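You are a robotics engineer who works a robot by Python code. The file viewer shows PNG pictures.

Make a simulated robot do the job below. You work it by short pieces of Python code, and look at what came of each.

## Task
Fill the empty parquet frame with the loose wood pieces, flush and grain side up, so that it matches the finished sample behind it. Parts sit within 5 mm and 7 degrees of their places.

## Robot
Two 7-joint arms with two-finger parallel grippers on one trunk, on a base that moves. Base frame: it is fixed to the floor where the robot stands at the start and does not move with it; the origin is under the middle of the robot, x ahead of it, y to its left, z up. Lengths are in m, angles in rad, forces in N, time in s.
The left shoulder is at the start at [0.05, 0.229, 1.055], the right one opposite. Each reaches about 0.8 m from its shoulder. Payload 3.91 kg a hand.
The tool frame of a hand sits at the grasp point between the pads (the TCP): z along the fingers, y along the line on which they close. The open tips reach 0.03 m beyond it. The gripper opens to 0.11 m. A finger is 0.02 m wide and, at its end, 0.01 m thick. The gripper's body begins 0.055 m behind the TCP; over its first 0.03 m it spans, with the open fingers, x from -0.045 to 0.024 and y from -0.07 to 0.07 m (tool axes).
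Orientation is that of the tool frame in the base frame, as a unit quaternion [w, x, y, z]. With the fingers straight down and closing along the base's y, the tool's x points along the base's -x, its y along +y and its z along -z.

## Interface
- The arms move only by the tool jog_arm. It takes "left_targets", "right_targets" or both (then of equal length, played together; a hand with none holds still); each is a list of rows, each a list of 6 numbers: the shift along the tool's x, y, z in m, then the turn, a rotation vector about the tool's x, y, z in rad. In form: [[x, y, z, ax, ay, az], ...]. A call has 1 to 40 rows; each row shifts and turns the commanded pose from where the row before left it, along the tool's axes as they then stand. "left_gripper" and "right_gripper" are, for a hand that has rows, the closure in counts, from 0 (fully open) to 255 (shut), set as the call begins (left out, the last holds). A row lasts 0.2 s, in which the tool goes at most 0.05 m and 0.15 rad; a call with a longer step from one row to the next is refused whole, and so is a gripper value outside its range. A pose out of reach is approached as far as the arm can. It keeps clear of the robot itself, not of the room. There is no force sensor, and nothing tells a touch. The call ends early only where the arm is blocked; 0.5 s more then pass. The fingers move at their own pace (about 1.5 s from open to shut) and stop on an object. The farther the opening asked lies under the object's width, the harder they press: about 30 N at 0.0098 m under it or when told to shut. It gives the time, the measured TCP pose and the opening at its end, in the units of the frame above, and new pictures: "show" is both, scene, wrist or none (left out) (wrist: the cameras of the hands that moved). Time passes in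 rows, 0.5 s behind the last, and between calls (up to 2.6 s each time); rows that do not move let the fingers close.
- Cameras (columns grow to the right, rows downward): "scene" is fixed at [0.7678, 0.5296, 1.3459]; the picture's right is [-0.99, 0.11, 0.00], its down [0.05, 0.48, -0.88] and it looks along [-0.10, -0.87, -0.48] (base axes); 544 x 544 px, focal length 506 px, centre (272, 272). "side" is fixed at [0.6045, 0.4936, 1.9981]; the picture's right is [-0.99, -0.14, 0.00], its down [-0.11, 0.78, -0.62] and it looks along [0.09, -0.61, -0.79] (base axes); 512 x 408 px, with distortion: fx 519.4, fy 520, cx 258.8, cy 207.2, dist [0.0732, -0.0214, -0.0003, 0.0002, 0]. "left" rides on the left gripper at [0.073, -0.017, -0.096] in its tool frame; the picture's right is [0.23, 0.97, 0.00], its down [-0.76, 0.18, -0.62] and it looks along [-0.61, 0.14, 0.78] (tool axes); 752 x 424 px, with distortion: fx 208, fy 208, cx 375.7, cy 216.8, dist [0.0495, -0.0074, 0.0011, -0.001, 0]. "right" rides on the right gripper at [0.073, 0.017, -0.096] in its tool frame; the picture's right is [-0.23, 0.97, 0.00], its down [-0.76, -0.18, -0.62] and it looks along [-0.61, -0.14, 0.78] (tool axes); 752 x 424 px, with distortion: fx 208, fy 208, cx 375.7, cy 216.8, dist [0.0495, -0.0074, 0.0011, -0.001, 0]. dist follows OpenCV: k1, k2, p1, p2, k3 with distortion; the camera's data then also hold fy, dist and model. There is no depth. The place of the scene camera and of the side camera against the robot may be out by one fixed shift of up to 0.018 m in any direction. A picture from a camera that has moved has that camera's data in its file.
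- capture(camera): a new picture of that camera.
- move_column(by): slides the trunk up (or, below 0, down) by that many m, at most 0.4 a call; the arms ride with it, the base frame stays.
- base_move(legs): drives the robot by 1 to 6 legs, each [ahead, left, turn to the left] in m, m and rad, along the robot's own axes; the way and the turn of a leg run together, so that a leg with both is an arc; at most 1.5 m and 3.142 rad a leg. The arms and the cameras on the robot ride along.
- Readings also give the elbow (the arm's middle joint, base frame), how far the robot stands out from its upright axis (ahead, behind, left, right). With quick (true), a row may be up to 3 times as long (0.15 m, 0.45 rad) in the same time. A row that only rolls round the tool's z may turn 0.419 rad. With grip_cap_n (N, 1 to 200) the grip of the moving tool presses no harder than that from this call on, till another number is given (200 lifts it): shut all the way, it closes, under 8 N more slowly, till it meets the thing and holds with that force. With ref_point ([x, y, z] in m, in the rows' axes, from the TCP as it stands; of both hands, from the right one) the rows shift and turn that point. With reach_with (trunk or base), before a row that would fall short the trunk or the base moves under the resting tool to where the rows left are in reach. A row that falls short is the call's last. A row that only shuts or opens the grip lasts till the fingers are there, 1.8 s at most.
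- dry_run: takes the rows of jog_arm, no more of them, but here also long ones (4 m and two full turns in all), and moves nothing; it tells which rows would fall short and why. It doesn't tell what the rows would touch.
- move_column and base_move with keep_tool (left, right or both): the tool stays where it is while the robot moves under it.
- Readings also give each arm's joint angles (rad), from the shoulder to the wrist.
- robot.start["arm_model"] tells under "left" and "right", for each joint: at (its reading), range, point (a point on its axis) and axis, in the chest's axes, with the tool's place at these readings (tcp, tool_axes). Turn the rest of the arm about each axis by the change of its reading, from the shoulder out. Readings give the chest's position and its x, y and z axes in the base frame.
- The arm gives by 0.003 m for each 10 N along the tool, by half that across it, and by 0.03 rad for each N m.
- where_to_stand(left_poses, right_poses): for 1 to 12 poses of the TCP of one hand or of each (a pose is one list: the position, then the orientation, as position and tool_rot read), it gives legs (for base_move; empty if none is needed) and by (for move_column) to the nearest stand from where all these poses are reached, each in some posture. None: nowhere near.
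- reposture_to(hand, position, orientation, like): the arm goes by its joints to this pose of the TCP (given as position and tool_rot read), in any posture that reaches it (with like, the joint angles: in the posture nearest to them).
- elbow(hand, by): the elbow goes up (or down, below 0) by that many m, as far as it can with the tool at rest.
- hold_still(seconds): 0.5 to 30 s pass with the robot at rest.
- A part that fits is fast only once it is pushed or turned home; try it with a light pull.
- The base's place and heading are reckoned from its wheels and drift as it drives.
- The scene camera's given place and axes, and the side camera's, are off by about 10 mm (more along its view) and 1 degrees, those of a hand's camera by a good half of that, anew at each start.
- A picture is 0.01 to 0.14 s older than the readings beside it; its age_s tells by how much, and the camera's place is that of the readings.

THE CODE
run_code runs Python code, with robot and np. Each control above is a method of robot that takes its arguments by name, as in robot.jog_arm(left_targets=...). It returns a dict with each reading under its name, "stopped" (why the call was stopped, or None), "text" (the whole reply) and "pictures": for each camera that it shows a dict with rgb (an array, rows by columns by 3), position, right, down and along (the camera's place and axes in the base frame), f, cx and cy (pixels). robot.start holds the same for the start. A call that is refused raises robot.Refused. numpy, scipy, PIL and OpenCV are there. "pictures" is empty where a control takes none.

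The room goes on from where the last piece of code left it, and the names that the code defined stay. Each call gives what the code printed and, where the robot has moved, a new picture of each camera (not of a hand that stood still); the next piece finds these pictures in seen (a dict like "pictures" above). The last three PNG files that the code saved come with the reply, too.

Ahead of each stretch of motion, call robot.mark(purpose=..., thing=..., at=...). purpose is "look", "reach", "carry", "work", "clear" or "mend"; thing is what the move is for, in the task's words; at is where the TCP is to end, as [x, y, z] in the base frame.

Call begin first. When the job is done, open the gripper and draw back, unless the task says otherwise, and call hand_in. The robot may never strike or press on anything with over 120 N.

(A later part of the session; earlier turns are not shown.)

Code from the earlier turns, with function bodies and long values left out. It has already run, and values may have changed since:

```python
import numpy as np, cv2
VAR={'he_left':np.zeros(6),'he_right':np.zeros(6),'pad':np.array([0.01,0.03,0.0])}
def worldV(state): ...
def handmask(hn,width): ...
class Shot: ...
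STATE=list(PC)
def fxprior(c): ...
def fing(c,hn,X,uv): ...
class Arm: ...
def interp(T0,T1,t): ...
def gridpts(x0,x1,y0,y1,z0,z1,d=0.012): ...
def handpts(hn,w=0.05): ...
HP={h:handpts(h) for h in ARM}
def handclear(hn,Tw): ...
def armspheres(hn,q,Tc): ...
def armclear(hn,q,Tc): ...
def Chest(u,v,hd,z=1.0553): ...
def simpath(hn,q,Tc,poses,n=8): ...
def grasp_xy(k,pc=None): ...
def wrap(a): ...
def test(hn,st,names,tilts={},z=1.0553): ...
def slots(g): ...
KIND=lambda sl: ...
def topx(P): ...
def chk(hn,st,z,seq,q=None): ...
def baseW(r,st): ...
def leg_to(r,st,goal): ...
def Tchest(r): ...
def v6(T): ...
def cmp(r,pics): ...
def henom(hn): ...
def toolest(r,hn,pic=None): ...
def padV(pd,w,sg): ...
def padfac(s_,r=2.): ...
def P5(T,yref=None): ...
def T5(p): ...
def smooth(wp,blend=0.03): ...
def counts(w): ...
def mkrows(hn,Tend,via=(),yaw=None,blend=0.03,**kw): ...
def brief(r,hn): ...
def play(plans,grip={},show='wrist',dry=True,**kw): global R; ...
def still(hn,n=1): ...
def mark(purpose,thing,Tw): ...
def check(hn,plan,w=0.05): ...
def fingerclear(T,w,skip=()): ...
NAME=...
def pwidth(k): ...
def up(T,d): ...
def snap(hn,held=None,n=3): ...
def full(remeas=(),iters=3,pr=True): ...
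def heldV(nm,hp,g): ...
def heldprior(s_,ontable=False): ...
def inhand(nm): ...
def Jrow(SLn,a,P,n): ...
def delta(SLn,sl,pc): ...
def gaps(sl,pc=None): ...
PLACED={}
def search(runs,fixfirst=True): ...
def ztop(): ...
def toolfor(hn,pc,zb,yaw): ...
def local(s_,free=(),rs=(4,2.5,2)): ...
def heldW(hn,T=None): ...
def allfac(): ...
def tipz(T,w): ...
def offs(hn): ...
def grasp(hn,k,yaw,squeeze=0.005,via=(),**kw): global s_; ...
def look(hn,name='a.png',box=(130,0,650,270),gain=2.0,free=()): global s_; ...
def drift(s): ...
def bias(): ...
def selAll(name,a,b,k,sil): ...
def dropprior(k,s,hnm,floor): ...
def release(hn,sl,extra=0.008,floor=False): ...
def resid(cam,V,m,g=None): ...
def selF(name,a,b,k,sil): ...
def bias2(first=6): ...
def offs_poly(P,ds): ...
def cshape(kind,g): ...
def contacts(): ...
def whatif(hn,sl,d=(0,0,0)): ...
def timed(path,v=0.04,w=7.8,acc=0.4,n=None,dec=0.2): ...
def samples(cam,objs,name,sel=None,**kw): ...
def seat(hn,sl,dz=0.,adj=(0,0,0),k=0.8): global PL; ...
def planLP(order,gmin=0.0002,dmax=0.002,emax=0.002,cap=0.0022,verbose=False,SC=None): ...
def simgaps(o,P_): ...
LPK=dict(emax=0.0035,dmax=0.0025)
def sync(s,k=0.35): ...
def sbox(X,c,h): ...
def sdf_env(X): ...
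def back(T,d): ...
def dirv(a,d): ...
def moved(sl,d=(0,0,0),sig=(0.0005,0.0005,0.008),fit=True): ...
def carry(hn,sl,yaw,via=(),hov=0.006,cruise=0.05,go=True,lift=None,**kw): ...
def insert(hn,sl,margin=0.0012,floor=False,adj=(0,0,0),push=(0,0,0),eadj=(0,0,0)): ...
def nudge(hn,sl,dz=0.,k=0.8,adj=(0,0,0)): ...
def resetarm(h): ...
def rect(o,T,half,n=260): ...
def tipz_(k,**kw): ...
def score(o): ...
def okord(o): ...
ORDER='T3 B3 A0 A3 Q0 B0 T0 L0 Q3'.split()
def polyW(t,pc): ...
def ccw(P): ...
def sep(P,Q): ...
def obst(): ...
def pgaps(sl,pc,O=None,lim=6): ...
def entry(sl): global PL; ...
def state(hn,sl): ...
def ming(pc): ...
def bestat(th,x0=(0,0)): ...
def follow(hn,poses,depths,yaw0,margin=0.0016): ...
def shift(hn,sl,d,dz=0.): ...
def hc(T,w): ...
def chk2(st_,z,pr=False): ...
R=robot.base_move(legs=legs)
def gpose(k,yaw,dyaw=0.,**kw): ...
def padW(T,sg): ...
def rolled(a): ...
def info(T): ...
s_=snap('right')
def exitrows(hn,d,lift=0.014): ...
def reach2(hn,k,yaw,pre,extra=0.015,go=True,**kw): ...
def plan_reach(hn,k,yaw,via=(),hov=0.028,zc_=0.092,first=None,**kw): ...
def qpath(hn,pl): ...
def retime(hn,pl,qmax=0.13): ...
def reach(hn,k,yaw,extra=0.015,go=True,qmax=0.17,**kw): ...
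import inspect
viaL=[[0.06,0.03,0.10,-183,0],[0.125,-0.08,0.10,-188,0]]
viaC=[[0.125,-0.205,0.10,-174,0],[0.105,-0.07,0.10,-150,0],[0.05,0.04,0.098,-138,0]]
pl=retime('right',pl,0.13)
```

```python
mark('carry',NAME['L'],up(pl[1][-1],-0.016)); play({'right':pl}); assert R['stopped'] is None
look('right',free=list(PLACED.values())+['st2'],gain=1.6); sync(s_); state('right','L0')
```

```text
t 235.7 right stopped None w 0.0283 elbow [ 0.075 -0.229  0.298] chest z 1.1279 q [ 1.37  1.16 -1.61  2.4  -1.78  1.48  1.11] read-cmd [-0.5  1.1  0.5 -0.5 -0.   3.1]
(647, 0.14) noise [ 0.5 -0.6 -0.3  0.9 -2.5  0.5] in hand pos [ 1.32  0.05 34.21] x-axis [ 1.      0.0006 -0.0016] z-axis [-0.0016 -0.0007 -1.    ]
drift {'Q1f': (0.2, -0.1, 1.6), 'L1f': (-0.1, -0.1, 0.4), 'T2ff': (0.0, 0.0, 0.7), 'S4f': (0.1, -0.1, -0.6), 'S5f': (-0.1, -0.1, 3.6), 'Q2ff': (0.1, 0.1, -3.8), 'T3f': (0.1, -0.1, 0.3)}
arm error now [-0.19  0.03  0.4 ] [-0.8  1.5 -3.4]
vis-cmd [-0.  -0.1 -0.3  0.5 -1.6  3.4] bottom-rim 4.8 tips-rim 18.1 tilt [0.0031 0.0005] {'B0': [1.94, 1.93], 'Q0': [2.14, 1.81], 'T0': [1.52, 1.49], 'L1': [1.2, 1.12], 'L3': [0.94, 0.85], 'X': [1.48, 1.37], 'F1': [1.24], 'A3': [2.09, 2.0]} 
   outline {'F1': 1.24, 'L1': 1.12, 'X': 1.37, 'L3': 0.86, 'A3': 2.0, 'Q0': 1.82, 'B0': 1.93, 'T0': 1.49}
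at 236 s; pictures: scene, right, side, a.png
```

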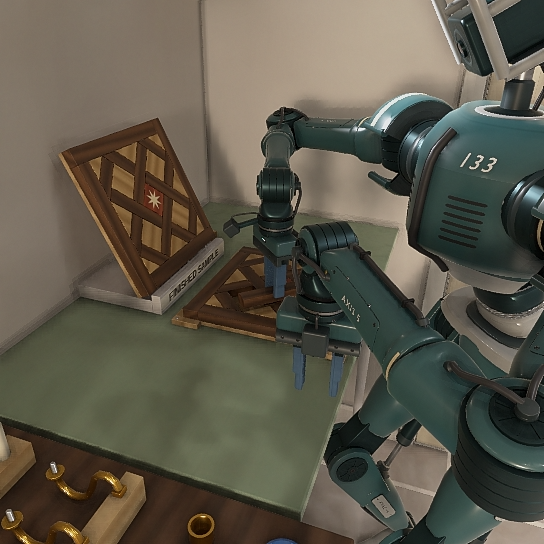

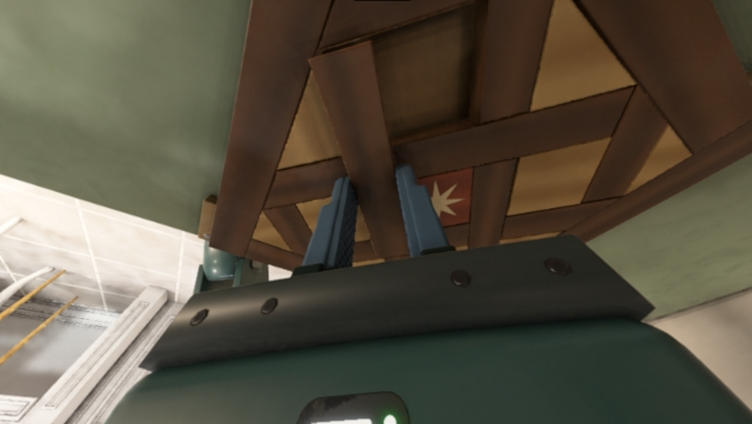

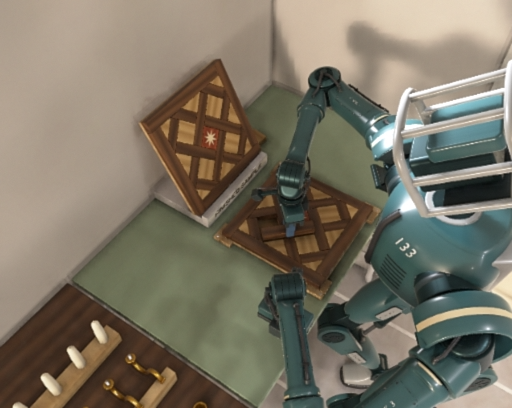

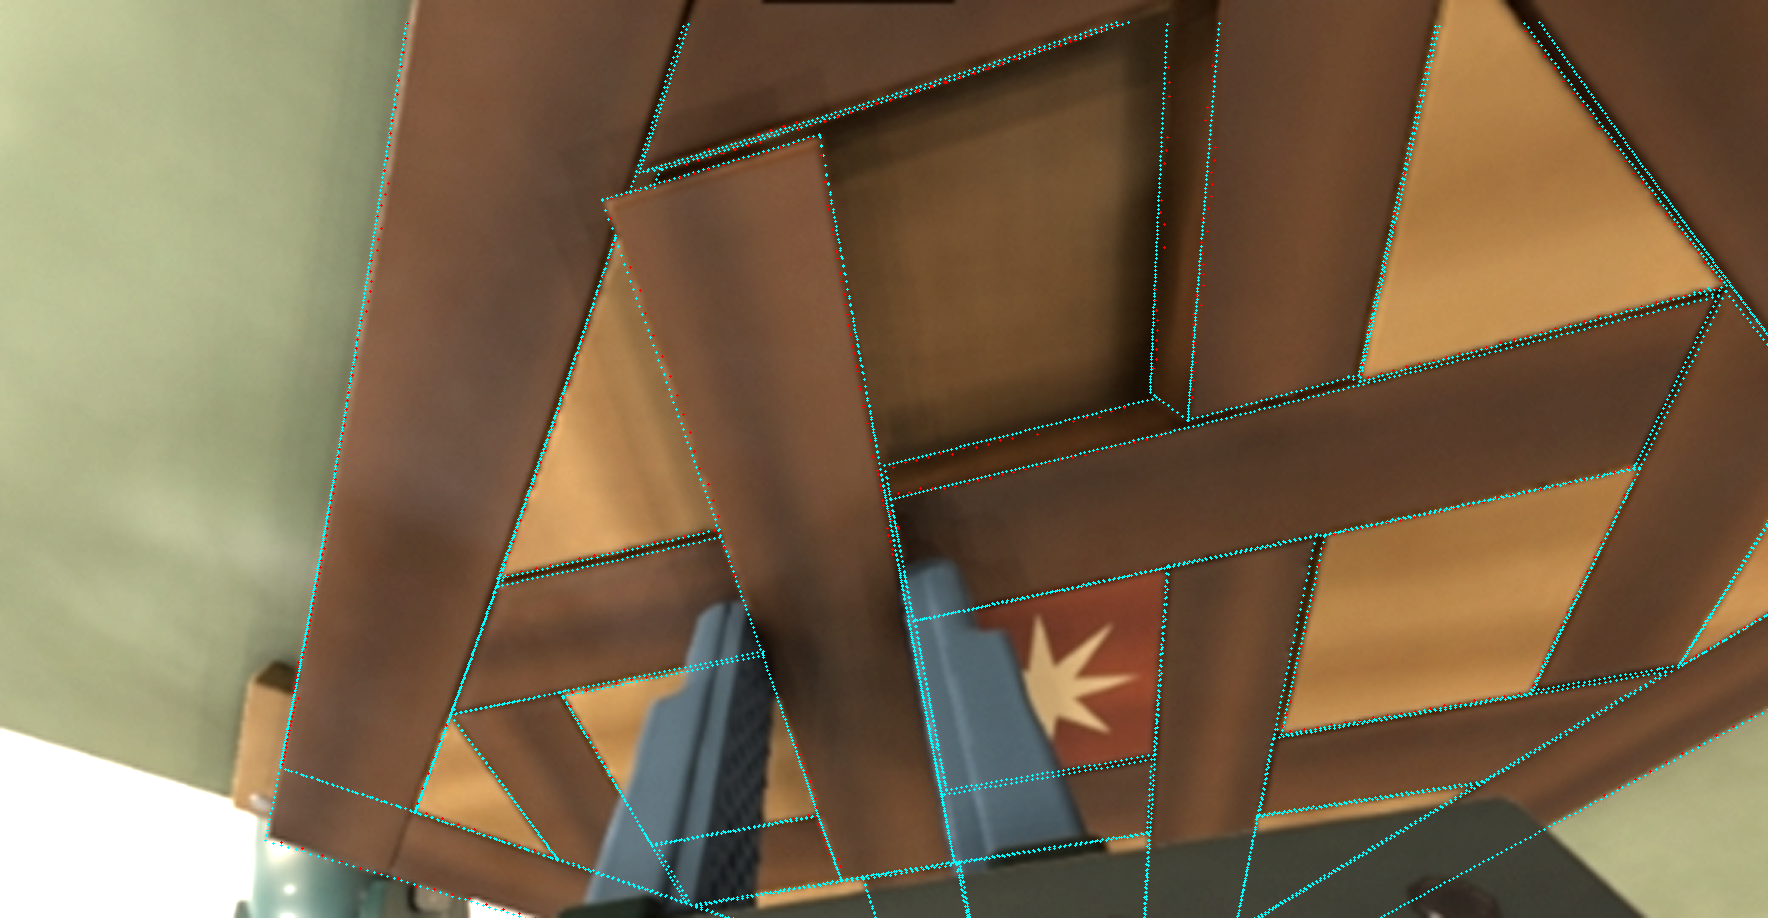

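```python
insert('right','L0',margin=0.0016,eadj=dirv(135,0.00015)); assert R['stopped'] is None
look('right',free=[],gain=1.6); state('right','L0'); whatif('right','L0')
```

```text
clear {'L0': 1.1, 'Q3': 1.4}
entry offset [ 0.1 -0.7] {'F1': 1.06, 'L1': 1.15, 'X': 1.38, 'L3': 1.01, 'A3': 1.97, 'Q0': 1.91, 'B0': 1.78, 'T0': 1.21}
now {'B0': [2.09, 1.98], 'Q0': [2.29, 2.15], 'T0': [1.38, 1.54], 'L1': [1.23, 1.25], 'L3': [0.79, 0.8], 'X': [1.14, 1.22], 'F1': [1.12], 'A3': [2.06, 1.87]} 
entry {'B0': [1.72, 1.62], 'Q0': [1.93, 1.76], 'T0': [1.05, 1.18], 'L1': [1.15, 1.15], 'L3': [1.16, 1.16], 'X': [1.53, 1.58], 'F1': [0.95], 'A3': [2.15, 1.97]} 
final {'B0': [1.3, 1.2], 'Q0': [1.5, 1.34], 'T0': [0.63, 0.76], 'L1': [1.58, 1.58], 'L3': [1.58, 1.58], 'X': [1.95, 2.01], 'F1': [0.35], 'A3': [1.72, 1.54]} drop 0.0086
t 236.9 right stopped None w 0.0283 elbow [ 0.075 -0.228  0.291] chest z 1.1279 q [ 1.33  1.15 -1.64  2.38 -1.84  1.45  1.11] read-cmd [-0.  -0.   0.9  2.4  2.   2.9]
(624, 0.14) noise [ 0.5 -0.1  0.   0.5 -3.2 -0.5] in hand pos [ 1.34  0.08 34.27] x-axis [ 1.     -0.0011 -0.0021] z-axis [-0.0021  0.     -1.    ]
drift {'Q1f': (0.2, -0.1, 1.5), 'L1f': (-0.0, -0.1, 0.5), 'T2ff': (-0.0, 0.0, 0.7), 'S4f': (0.0, -0.0, 1.8), 'S5f': (-0.0, -0.0, 4.8), 'Q2ff': (0.1, 0.2, -2.4), 'T3f': (0.1, -0.0, -1.5)}
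vis-cmd [-0.1 -0.3  0.8  2.7 -1.4  2.1] bottom-rim -12.6 tips-rim 0.7 tilt [ 0.0031 -0.0017] {'B0': [0.91, 0.82], 'Q0': [1.11, 0.92], 'T0': [0.27, 0.38], 'L1': [1.48, 1.47], 'L3': [1.97, 1.96], 'X': [2.37, 2.4], 'F1': [0.17], 'A3': [1.82, 1.65]} 
   outline {'F1': 0.17, 'L1': 1.47, 'X': 2.37, 'L3': 1.96, 'A3': 1.66, 'Q0': 0.92, 'B0': 0.82, 'T0': 0.27}
offset [-0.9  0.6 -2.2] clear {'Q3': 1.4}
at 237 s; pictures: scene, right, side, a.png
```

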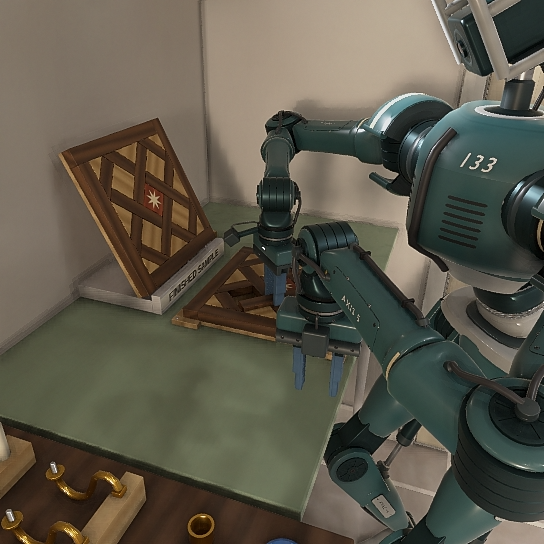

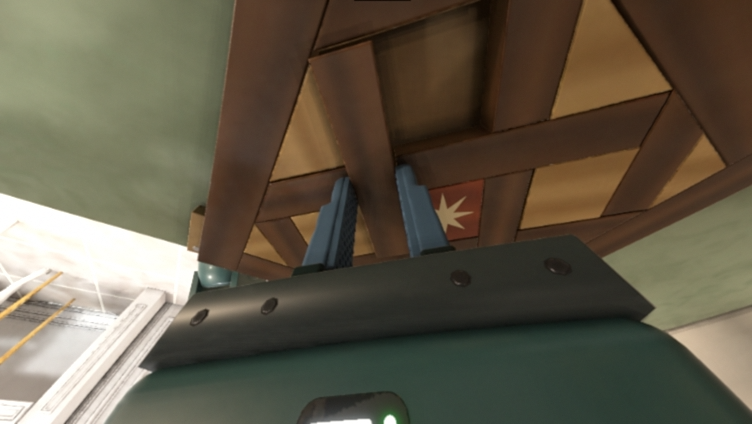

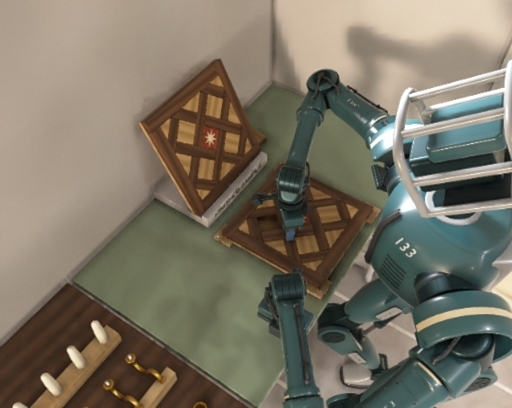

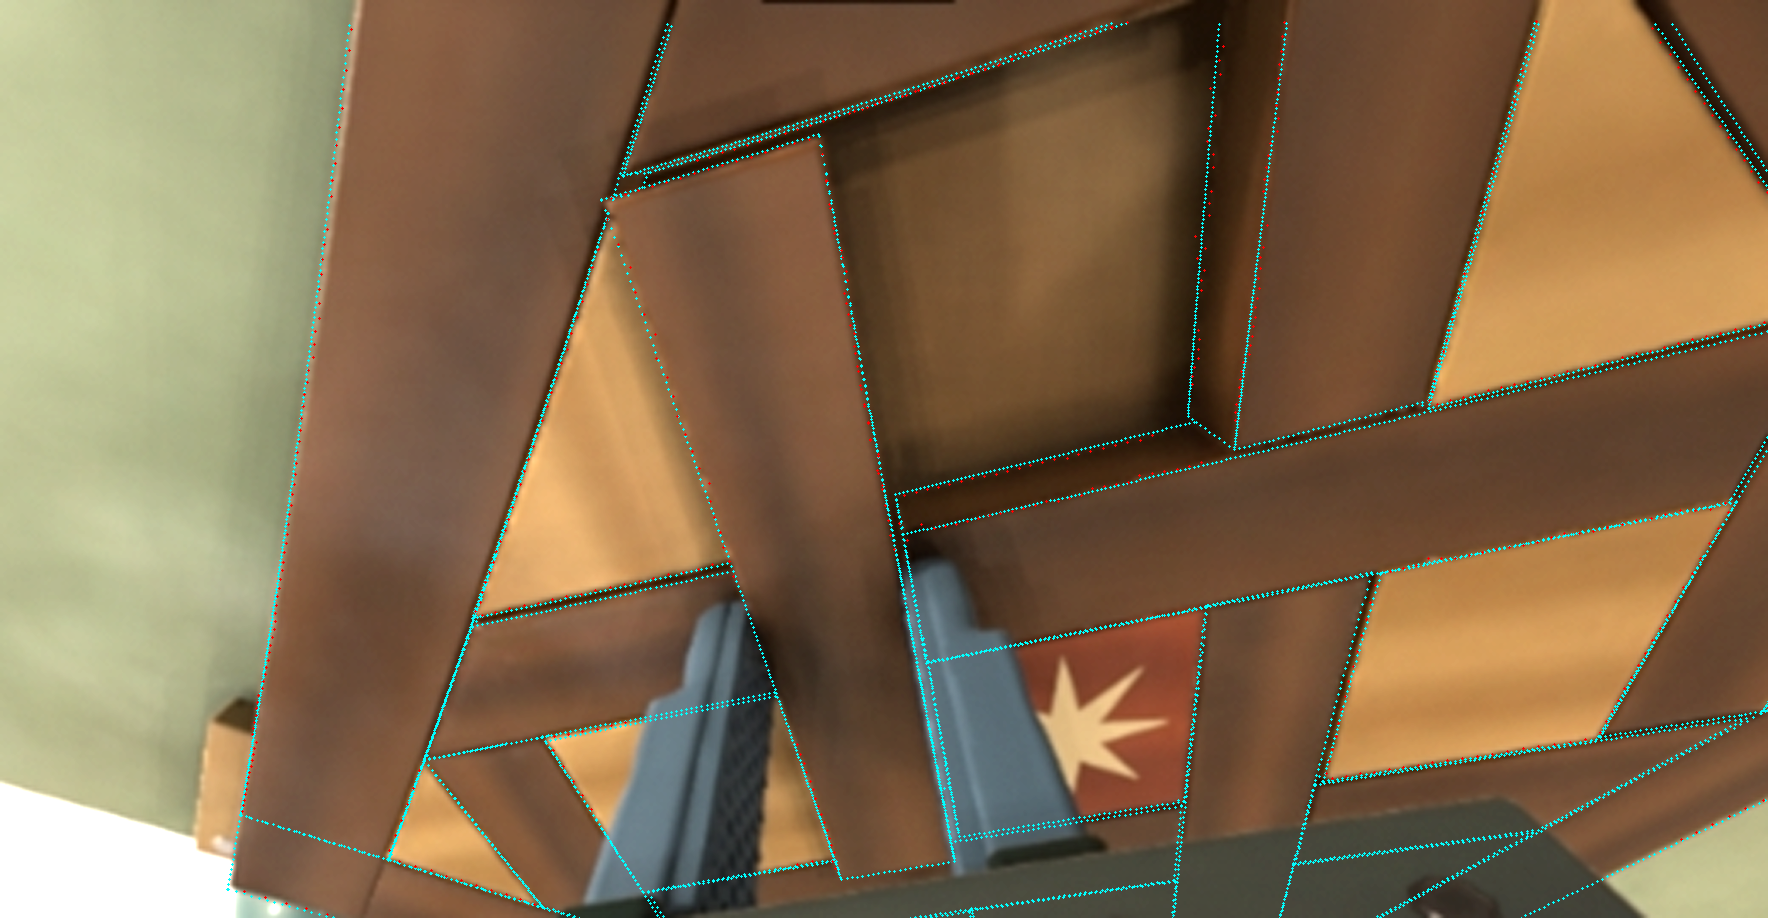

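```python
sync(s_); release('right','L0',0.008); planLP(ORDER,verbose=True,**LPK); print(pgaps('L0',VAR[PLACED['L0']])); pc,en=entry('Q3'); print(gaps('Q3',pc+np.r_[en,0]))
```

```text
arm error now [-0.37  0.12 -0.59] [ 1.   2.5 -1.9]
t 237.5 right stopped None w 0.0378 elbow [ 0.075 -0.228  0.291] chest z 1.1279 q [ 1.33  1.15 -1.64  2.38 -1.84  1.45  1.11] read-cmd [-0.3  0.1  0.6  2.3  1.6  2. ]
(583, 0.13) noise [ 0.6 -0.1 -0.1  0.4 -2.5 -0.2] 
drift {'Q1f': (0.2, -0.1, 1.6), 'L1f': (-0.1, -0.1, -0.6), 'T2ff': (-0.0, 0.0, 0.8), 'S4f': (0.0, -0.0, 2.0), 'S5f': (-0.0, -0.0, 3.1), 'Q2ff': (0.0, 0.1, -1.8), 'T3f': (0.0, -0.0, -1.3), 'L3f': (-0.2, 0.2, -5.7)}
moved [-0.1  0.1 -4.3] {'B0': [0.73, 0.77], 'Q0': [0.93, 0.5], 'T0': [0.46, 0.33], 'L1': [1.54, 1.41], 'L3': [2.15, 2.01], 'X': [2.79, 2.58], 'F1': [0.26], 'A3': [1.75, 1.71]}
arm error now [-0.33  0.05 -0.48] [ 1.2  2.  -1.7]
Q3 d [-0.5 -0.2 -0. ] entry [-0. -0.] clear 1.38 slack 0.0
{'F1': 0.26, 'L1': 1.41, 'X': 2.58, 'L3': 2.02, 'A3': 1.72, 'Q0': 0.5, 'B0': 0.72, 'T0': 0.33}
clear {'Q3': 1.4}
entry offset [ 0.1 -0.1] {'L3': 1.38, 'B3': 1.47, 'A3': 1.38, 'L0': 1.46}
{'L0': [1.83, 1.46], 'A3': [1.82, 1.38], 'B3': [1.46, 2.23], 'L3': [1.48, 1.38]}
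at 238 s; pictures: scene, right, side, b.png
```

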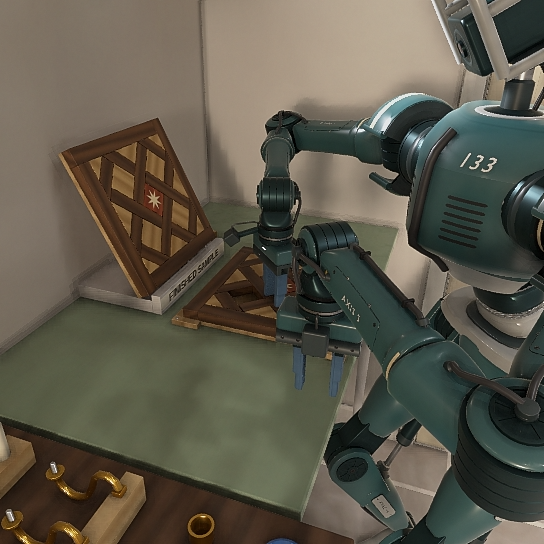

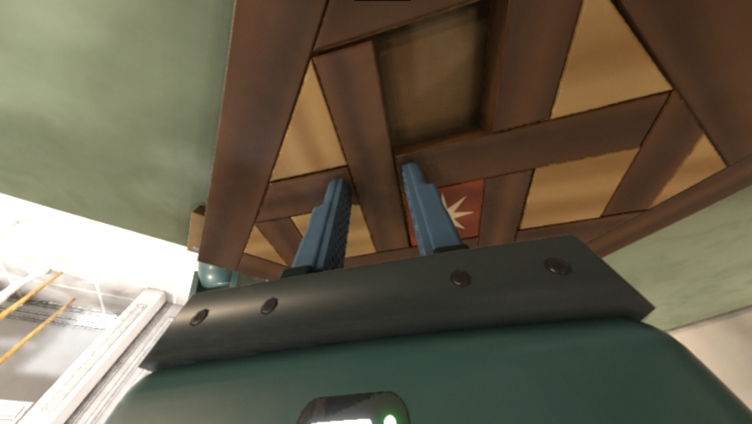

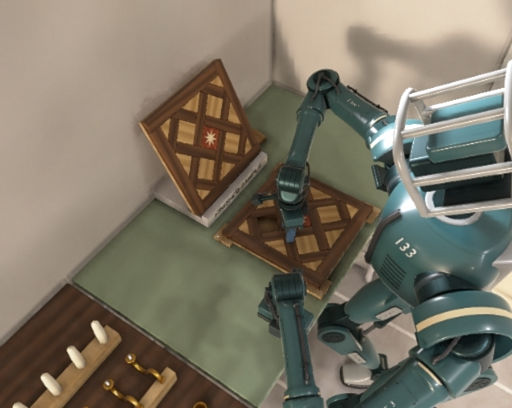

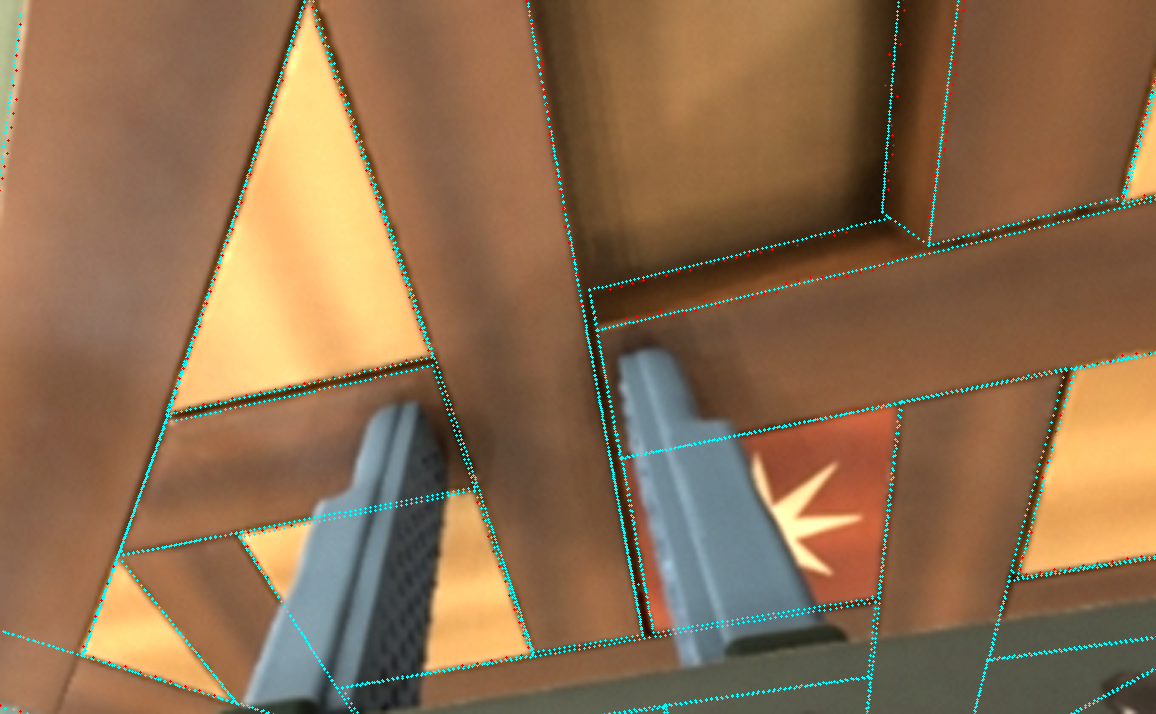

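```python
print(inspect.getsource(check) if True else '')
for k,V in worldV(STATE).items():
    if k.startswith('_'): print(k,V.min(0).round(3),V.max(0).round(3))
for tl in (8,12,15,18):
    viaQ=[[0.06,0.02,0.10,-150,0],[0.11,-0.09,0.105,-185,0],[0.15,-0.22,0.105,-235,tl*0.5],[0.24,-0.25,0.10,-272,tl]]
    print('tilt',tl); pl=reach('right','Q4',-279,via=viaQ,go=False,tilt=tl,depth=0.0065)
    Tg,y=gpose('Q4',-279,tilt=tl,depth=0.0065); print(P5(Tg,y).round(4))
```

```text
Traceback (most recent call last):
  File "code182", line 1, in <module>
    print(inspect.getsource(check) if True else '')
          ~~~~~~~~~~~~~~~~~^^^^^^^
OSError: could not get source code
at 238 s; pictures: none, as the robot has not moved
```

```python
for k,V in worldV(STATE).items():
    if k.startswith('_'): print(k,V.min(0).round(3),V.max(0).round(3))
for tl in (8,12,15,18):
    viaQ=[[0.06,0.02,0.10,-150,0],[0.11,-0.09,0.105,-185,0],[0.15,-0.22,0.105,-235,tl*0.5],[0.24,-0.25,0.10,-272,tl]]
    print('tilt',tl); pl=reach('right','Q4',-279,via=viaQ,go=False,tilt=tl,depth=0.0065)
    Tg,y=gpose('Q4',-279,tilt=tl,depth=0.0065); print(P5(Tg,y).round(4),Tg[:3,2].round(3))
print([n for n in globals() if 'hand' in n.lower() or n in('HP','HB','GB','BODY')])
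```

```text
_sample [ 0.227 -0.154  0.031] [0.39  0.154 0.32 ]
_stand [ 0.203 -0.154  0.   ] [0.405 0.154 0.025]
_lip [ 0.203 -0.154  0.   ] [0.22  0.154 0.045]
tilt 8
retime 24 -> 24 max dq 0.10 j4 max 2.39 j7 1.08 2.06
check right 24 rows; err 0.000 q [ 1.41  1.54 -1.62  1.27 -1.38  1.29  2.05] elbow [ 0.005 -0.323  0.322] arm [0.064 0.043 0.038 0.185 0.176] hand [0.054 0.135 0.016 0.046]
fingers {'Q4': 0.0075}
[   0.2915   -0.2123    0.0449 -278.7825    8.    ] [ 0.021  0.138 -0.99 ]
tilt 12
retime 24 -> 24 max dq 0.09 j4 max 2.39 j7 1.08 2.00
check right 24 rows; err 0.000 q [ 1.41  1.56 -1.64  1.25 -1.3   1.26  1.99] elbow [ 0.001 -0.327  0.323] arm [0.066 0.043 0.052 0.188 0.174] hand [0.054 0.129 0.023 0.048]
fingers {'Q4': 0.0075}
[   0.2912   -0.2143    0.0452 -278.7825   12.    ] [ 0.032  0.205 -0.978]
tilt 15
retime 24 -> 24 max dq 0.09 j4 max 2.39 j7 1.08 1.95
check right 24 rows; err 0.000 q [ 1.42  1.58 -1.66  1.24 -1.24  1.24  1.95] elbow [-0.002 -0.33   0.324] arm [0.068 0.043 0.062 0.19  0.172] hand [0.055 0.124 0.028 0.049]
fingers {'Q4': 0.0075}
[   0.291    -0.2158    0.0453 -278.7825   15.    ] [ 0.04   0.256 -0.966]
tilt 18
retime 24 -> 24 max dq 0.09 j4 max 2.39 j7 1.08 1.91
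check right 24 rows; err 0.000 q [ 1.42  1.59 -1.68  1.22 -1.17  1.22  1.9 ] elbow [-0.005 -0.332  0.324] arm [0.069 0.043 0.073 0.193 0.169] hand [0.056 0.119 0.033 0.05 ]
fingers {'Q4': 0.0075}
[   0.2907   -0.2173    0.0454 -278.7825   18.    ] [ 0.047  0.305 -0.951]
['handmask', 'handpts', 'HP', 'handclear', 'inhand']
at 238 s; pictures: none, as the robot has not moved
```

```python
viaQ=[[0.055,0.025,0.10,-152,0],[0.115,-0.09,0.102,-195,3],[0.20,-0.215,0.102,-250,10]]
pl=reach('right','Q4',-279,via=viaQ,go=False,tilt=12,depth=0.007)
print(np.c_[np.array([P5(T,-200) for T in pl[1]]).round(3),qpath('right',pl)[1:,[1,3,6]].round(2)])
print(robot.dry_run(right_targets=pl[0])['text'][:400])
print(HP['right'].min(0),HP['right'].max(0)) if isinstance(HP,dict) else print(np.shape(HP))
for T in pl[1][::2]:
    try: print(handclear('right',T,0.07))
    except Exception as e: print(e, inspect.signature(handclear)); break
```

```text
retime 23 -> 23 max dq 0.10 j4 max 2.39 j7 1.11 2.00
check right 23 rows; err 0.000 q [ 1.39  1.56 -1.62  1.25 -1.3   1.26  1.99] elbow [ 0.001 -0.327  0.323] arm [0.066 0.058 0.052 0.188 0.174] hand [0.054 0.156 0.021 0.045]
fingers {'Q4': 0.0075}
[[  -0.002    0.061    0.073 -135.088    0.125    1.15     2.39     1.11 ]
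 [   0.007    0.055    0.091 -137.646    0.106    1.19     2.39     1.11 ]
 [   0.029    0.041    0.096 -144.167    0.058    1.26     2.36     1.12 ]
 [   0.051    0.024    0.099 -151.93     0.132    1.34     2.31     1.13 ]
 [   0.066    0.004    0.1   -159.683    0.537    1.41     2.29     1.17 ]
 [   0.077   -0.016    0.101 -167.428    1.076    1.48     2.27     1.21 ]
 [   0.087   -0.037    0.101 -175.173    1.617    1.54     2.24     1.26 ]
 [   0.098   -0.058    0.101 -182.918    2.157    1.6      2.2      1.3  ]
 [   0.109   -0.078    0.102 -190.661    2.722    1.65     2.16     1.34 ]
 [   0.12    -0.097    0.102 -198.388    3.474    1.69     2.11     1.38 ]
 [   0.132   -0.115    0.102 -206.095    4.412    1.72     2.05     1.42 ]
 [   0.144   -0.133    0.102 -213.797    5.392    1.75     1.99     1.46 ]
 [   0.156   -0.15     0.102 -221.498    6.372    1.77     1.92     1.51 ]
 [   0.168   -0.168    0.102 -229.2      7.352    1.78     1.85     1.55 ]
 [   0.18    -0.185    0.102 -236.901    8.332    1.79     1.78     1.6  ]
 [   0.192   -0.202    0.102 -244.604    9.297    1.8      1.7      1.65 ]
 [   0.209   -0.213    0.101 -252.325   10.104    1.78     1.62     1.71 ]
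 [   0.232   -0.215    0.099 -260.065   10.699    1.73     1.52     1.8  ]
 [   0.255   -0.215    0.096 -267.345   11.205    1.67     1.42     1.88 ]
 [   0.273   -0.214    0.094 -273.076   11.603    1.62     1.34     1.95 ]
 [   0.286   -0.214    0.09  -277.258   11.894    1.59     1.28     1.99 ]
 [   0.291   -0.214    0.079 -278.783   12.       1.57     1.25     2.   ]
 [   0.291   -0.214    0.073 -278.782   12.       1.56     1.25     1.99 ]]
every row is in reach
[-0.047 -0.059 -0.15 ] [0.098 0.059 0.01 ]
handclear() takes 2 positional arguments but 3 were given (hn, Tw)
at 238 s; pictures: scene, side
```

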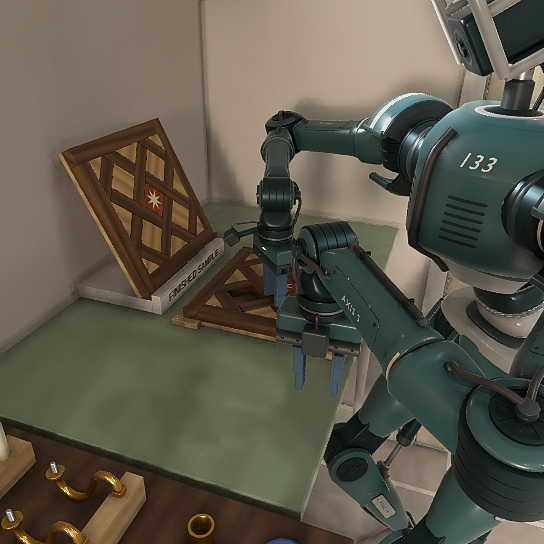

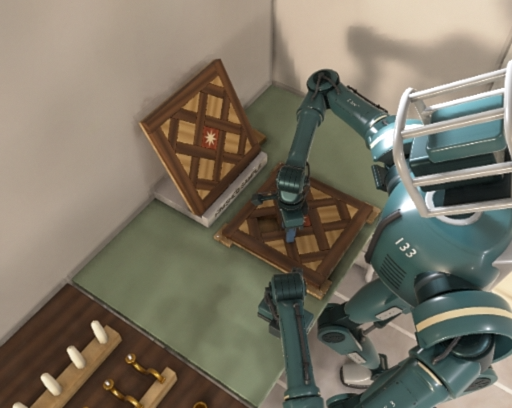

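```python
viaQ=[[0.055,0.022,0.10,-153,0],[0.11,-0.095,0.102,-196,3],[0.195,-0.228,0.102,-254,11]]
pl=reach('right','Q4',-279,via=viaQ,go=False,tilt=12,depth=0.007)
for T in pl[1][6:]: print(P5(T,-200).round(3),np.round(handclear('right',T),3))
print(robot.dry_run(right_targets=pl[0])['text'][:400])
```

```text
retime 23 -> 23 max dq 0.11 j4 max 2.39 j7 1.11 2.00
check right 23 rows; err 0.000 q [ 1.39  1.56 -1.63  1.25 -1.3   1.26  1.99] elbow [ 0.001 -0.327  0.323] arm [0.066 0.053 0.052 0.188 0.174] hand [0.054 0.145 0.023 0.045]
fingers {'Q4': 0.0075}
[   0.083   -0.039    0.101 -175.241    1.552] [0.218 0.396 0.097 0.113]
[   0.093   -0.06     0.101 -182.992    2.092] [0.21  0.375 0.09  0.105]
[   0.103   -0.081    0.102 -190.741    2.651] [0.2   0.351 0.081 0.092]
[   0.114   -0.1      0.102 -198.473    3.411] [0.191 0.326 0.073 0.079]
[   0.125   -0.118    0.102 -206.178    4.404] [0.183 0.296 0.066 0.067]
[   0.136   -0.136    0.102 -213.875    5.465] [0.177 0.267 0.07  0.056]
[   0.147   -0.154    0.102 -221.571    6.527] [0.173 0.24  0.059 0.049]
[   0.159   -0.171    0.102 -229.268    7.588] [0.171 0.213 0.047 0.045]
[   0.17    -0.189    0.102 -236.964    8.65 ] [0.164 0.189 0.04  0.047]
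[   0.181   -0.207    0.102 -244.66     9.711] [0.153 0.166 0.04  0.053]
[   0.195   -0.221    0.102 -252.37    10.661] [0.141 0.149 0.044 0.063]
[   0.219   -0.225    0.1   -260.115   11.246] [0.121 0.145 0.046 0.071]
[   0.247   -0.221    0.097 -267.412   11.541] [0.098 0.152 0.035 0.068]
[   0.269   -0.217    0.094 -273.155   11.773] [0.077 0.156 0.029 0.062]
[   0.286   -0.215    0.09  -277.347   11.942] [0.06  0.159 0.025 0.06 ]
[   0.291   -0.214    0.079 -278.783   12.   ] [0.054 0.16  0.023 0.056]
[   0.291   -0.214    0.073 -278.782   12.   ] [0.054 0.16  0.023 0.054]
every row is in reach
at 238 s; pictures: scene, side
```

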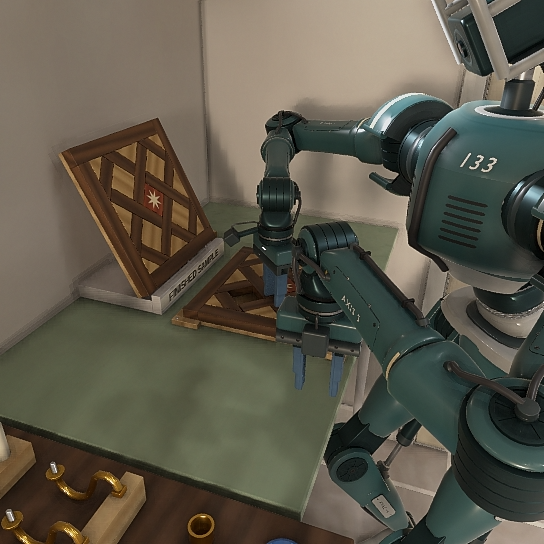

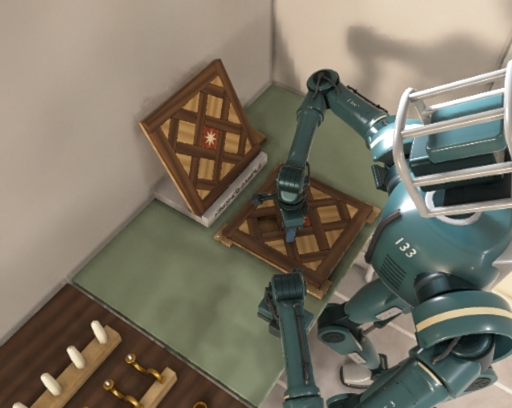

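```python
reach('right','Q4',-279,via=viaQ,tilt=12,depth=0.007); look('right',free=['Q4','st2'],box=(60,0,700,300)); print(VAR['Q4'])
```

```text
retime 23 -> 23 max dq 0.11 j4 max 2.39 j7 1.11 2.00
check right 23 rows; err 0.000 q [ 1.39  1.56 -1.63  1.25 -1.3   1.26  1.99] elbow [ 0.001 -0.327  0.323] arm [0.066 0.053 0.052 0.188 0.174] hand [0.054 0.145 0.023 0.045]
fingers {'Q4': 0.0075}
t 242.6 right stopped None w 0.0705 elbow [ 0.    -0.327  0.324] chest z 1.1273 q [ 1.34  1.56 -1.57  1.25 -1.31  1.26  2.  ] read-cmd [ 0.7  0.2 -1.   0.1  1.5 -0.6]
(191, 0.13) noise [ 0.1 -0.5  0.6 -0.3  0.2 -0.4] 
drift {'Q1f': (-0.0, -0.0, -1.3)}
[ 0.29216255 -0.20812851 -0.15335452]
at 243 s; pictures: scene, right, side
```

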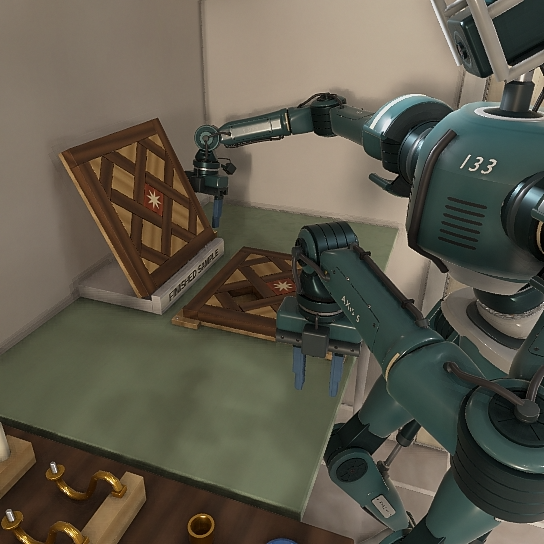

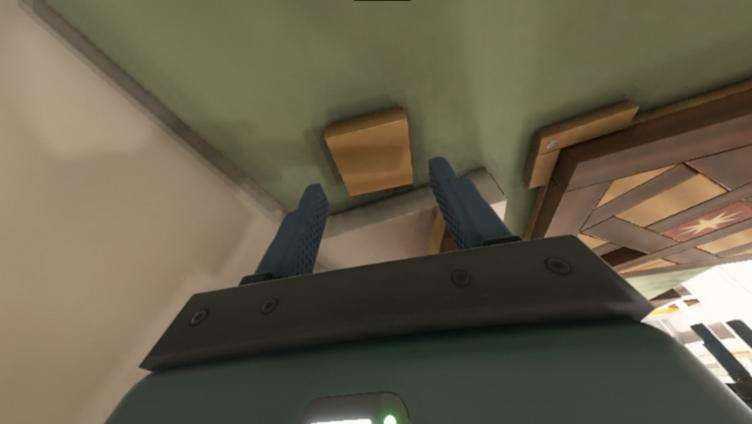

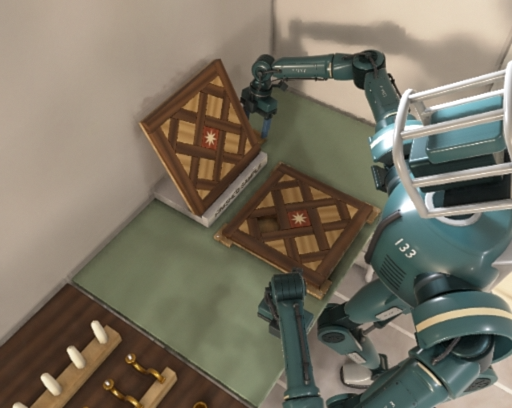

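```python
s_.show('a.png',(220,60,560,270),3.4,1.4)
im=s_.rgb if hasattr(s_,'rgb') else seen['right']['rgb']
from PIL import Image
c=np.asarray(im)[95:205,310:430].astype(float); c=np.clip((c-c.mean())*2.2+128,0,255).astype(np.uint8)
Image.fromarray(c).resize((840,770),Image.BICUBIC).save('c.png')
```

```text
at 243 s; pictures: a.png, c.png
```

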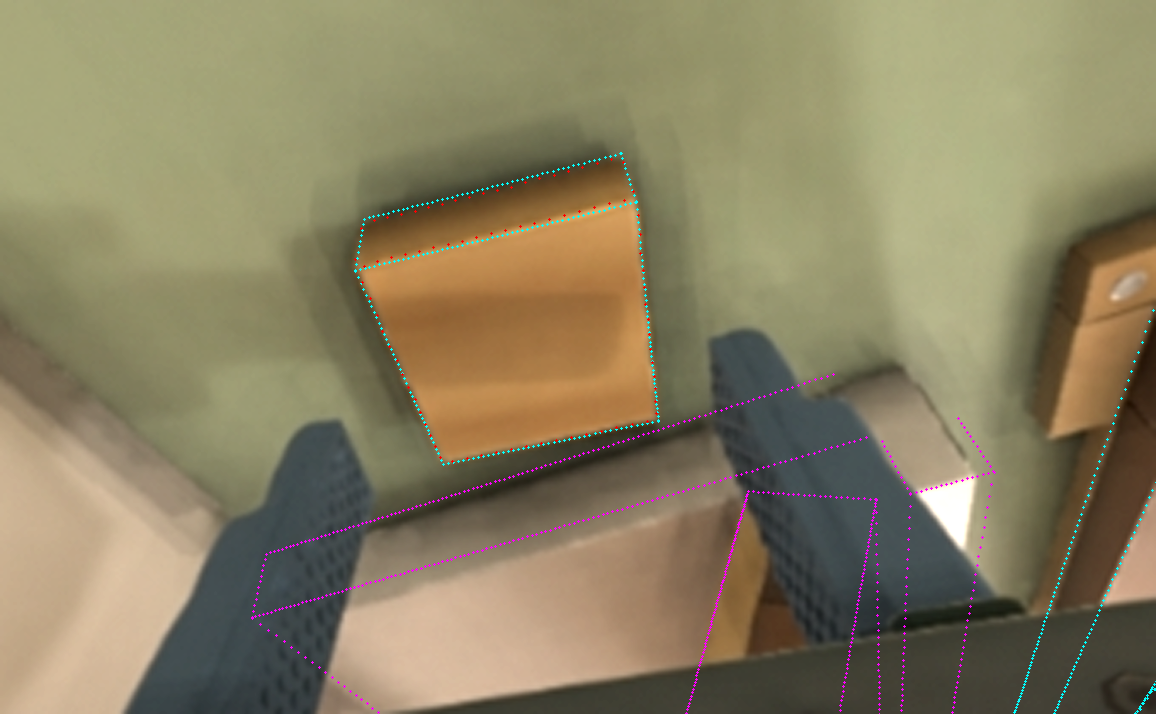

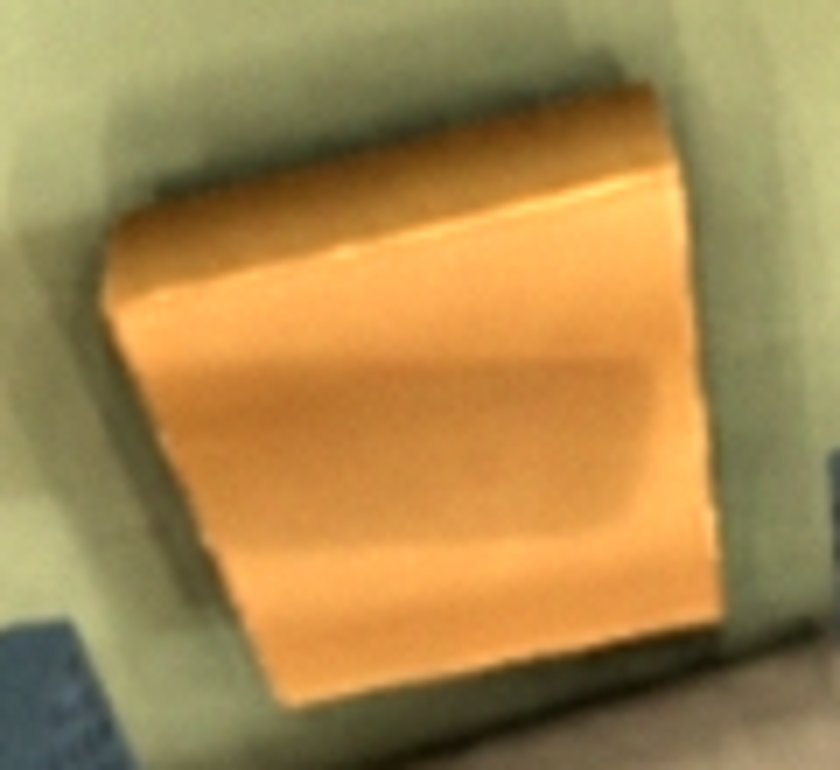

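```python
grasp('right','Q4',-279,squeeze=0.006,tilt=12,depth=0.007)
viaC=[[0.195,-0.228,0.102,-268,12],[0.125,-0.15,0.10,-252,12],[0.095,-0.03,0.098,-235,12]]
pl=carry('right','Q3',-225,via=viaC,go=False,acc=0.28,hov=0.004)
pl=retime('right',pl,0.14); Qp=qpath('right',pl)[1:,[1,3,6]]
for T,q in zip(pl[1],Qp): print(P5(T,-250).round(3),q.round(2),np.round(handclear('right',T),3))
print(robot.dry_run(right_targets=pl[0])['text'][:400])
```

```text
arm error now [-0.04 -0.68  0.03] [-1.4  0.3  1.6]
fingers {'Q4': 0.0076}
t 243.4 right stopped None w 0.0705 elbow [ 0.004 -0.322  0.317] chest z 1.1273 q [ 1.28  1.54 -1.6   1.22 -1.27  1.18  1.97] read-cmd [ 0.  -0.2 -1.2  0.4  1.4 -1.8]
t 244.2 right stopped None w 0.0543 elbow [ 0.004 -0.322  0.317] chest z 1.1273 q [ 1.28  1.54 -1.6   1.22 -1.27  1.18  1.97] read-cmd [ 0.  -0.2 -1.2 -0.5  0.8 -0.6]
(182, 0.12) in hand pos [ 0.51  0.05 35.72] x-axis [ 0.0004 -1.      0.0002] z-axis [-0.2063 -0.0003 -0.9785] width 0.0553
arm error now [ 0.04 -0.49  0.35] [-1.  -0.   2.9]
clear {'Q3': 1.4}
entry offset [ 0.1 -0.1] {'L3': 1.38, 'B3': 1.47, 'A3': 1.38, 'L0': 1.46}
entry {'L0': [1.83, 1.46], 'A3': [1.82, 1.38], 'B3': [1.46, 2.23], 'L3': [1.48, 1.38]}
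check right 16 rows; err 0.000 q [ 1.33  1.3  -1.52  2.15 -1.57  1.32  2.26] elbow [ 0.054 -0.268  0.303] arm [0.066 0.044 0.049 0.173 0.156] hand [0.054 0.149 0.023 0.045]
piece passes {}
retime 16 -> 17 max dq 0.16 j4 max 2.17 j7 1.95 2.26
[   0.291   -0.214    0.055 -278.788   11.983] [1.55 1.24 1.98] [0.054 0.16  0.023 0.045]
[   0.291   -0.214    0.075 -278.762   11.983] [1.57 1.26 2.  ] [0.055 0.16  0.023 0.055]
[   0.273   -0.217    0.093 -276.788   11.986] [1.63 1.35 2.01] [0.072 0.157 0.029 0.06 ]
[   0.245   -0.221    0.098 -273.557   11.991] [1.72 1.48 1.99] [0.102 0.152 0.037 0.067]
[   0.213   -0.223    0.1   -269.702   11.996] [1.82 1.62 1.96] [0.134 0.15  0.053 0.072]
[   0.183   -0.212    0.101 -264.986   12.   ] [1.88 1.75 1.95] [0.16  0.159 0.046 0.062]
[   0.158   -0.187    0.101 -259.521   12.   ] [1.9  1.88 1.96] [0.182 0.182 0.05  0.049]
[   0.135   -0.158    0.1   -253.99    12.   ] [1.89 1.99 1.98] [0.201 0.209 0.063 0.049]
[   0.119   -0.126    0.1   -248.639   12.   ] [1.85 2.07 2.02] [0.215 0.242 0.077 0.058]
[   0.11    -0.091    0.099 -243.596   12.   ] [1.77 2.12 2.06] [0.222 0.279 0.086 0.065]
[   0.101   -0.055    0.098 -238.616   11.998] [1.67 2.14 2.11] [0.23  0.316 0.095 0.073]
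[   0.091   -0.02     0.098 -233.964   11.986] [1.56 2.16 2.16] [0.239 0.354 0.103 0.082]
[   0.081    0.011    0.099 -230.206   11.955] [1.46 2.17 2.2 ] [0.245 0.389 0.113 0.093]
[   0.072    0.036    0.098 -227.32    11.927] [1.38 2.17 2.24] [0.249 0.416 0.119 0.101]
[   0.066    0.053    0.094 -225.339   11.909] [1.32 2.16 2.26] [0.252 0.435 0.12  0.106]
[   0.065    0.056    0.083 -224.98    11.905] [1.3  2.15 2.26] [0.253 0.439 0.116 0.104]
[   0.065    0.056    0.078 -224.98    11.905] [1.3  2.15 2.26] [0.253 0.439 0.113 0.103]
every row is in reach
at 244 s; pictures: scene, right, side, b.png
```

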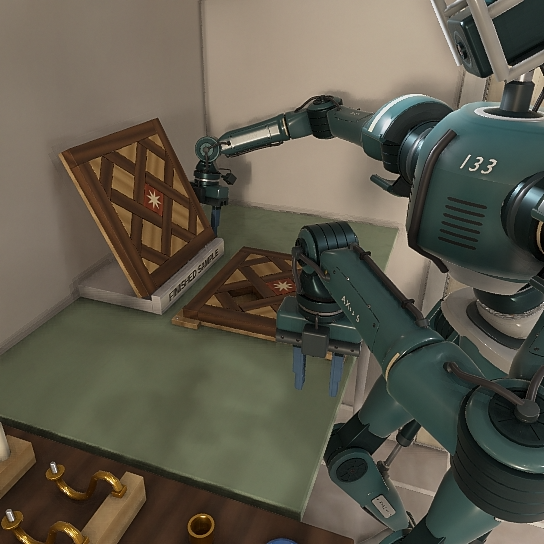

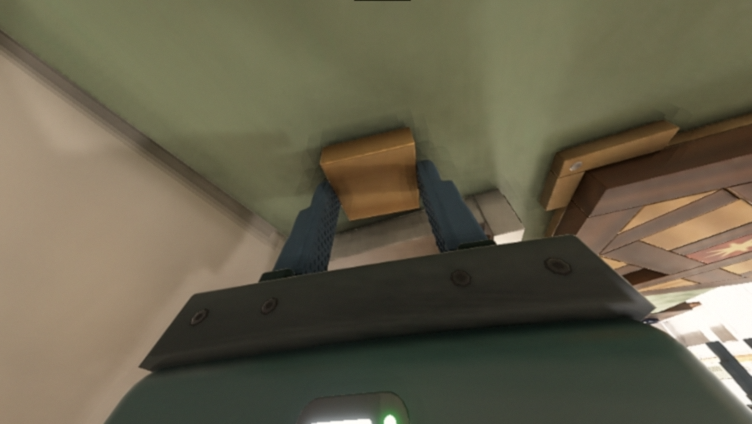

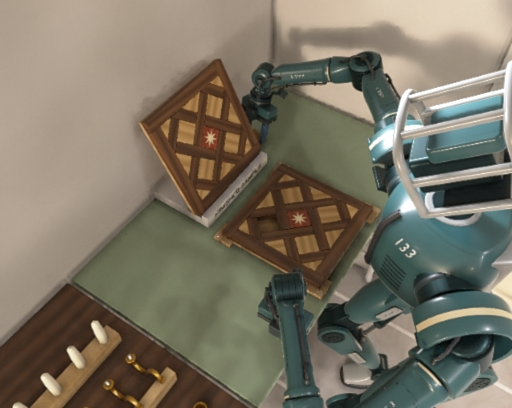

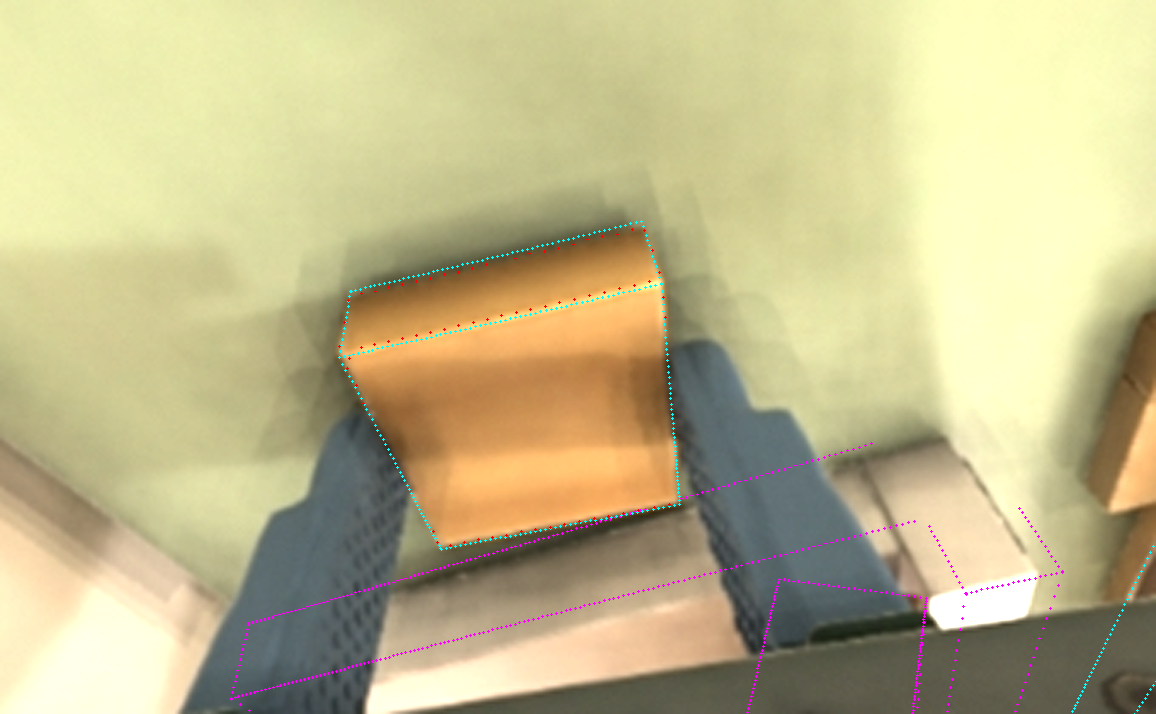

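```python
mark('carry',NAME['Q'],up(pl[1][-1],-0.016)); play({'right':pl}); assert R['stopped'] is None
look('right',free=list(PLACED.values())+['st2'],gain=1.6); sync(s_); state('right','Q3')
```

```text
t 247.9 right stopped None w 0.0543 elbow [ 0.054 -0.267  0.31 ] chest z 1.1312 q [ 1.35  1.3  -1.57  2.15 -1.57  1.3   2.25] read-cmd [ 0.1  0.9 -0.  -0.8 -5.6 -1.3]
(569, 0.13) noise [ 0.2 -0.1 -0.1 -1.3  0.8 -1.3] in hand pos [ 0.52  0.1  35.68] x-axis [ 0.0008 -1.      0.0002] z-axis [-0.2054 -0.0004 -0.9787]
drift {'T4f': (0.1, 0.2, -0.6), 'Q3f': (0.0, 0.0, 1.9), 'Q1f': (-0.1, -0.1, -4.6), 'T2ff': (0.0, 0.1, 4.6), 'S4f': (-0.4, 0.3, -9.2), 'Q2ff': (0.1, 0.2, -1.6), 'T3f': (0.3, -0.2, 2.1)}
arm error now [-0.52 -0.59  0.32] [2.1 4.2 1.7]
vis-cmd [ 0.1  0.5 -0.2 -1.8 -4.5 -1.3] bottom-rim 4.4 tips-rim 17.1 tilt [ 0.0053 -0.0031] {'L0': [1.76, 1.29], 'A3': [2.8, 2.32], 'B3': [1.55, 2.27], 'L3': [0.53, 0.34]} 
   outline {'L3': 0.34, 'B3': 1.57, 'A3': 2.32, 'L0': 1.31}
at 248 s; pictures: scene, right, side, a.png
```

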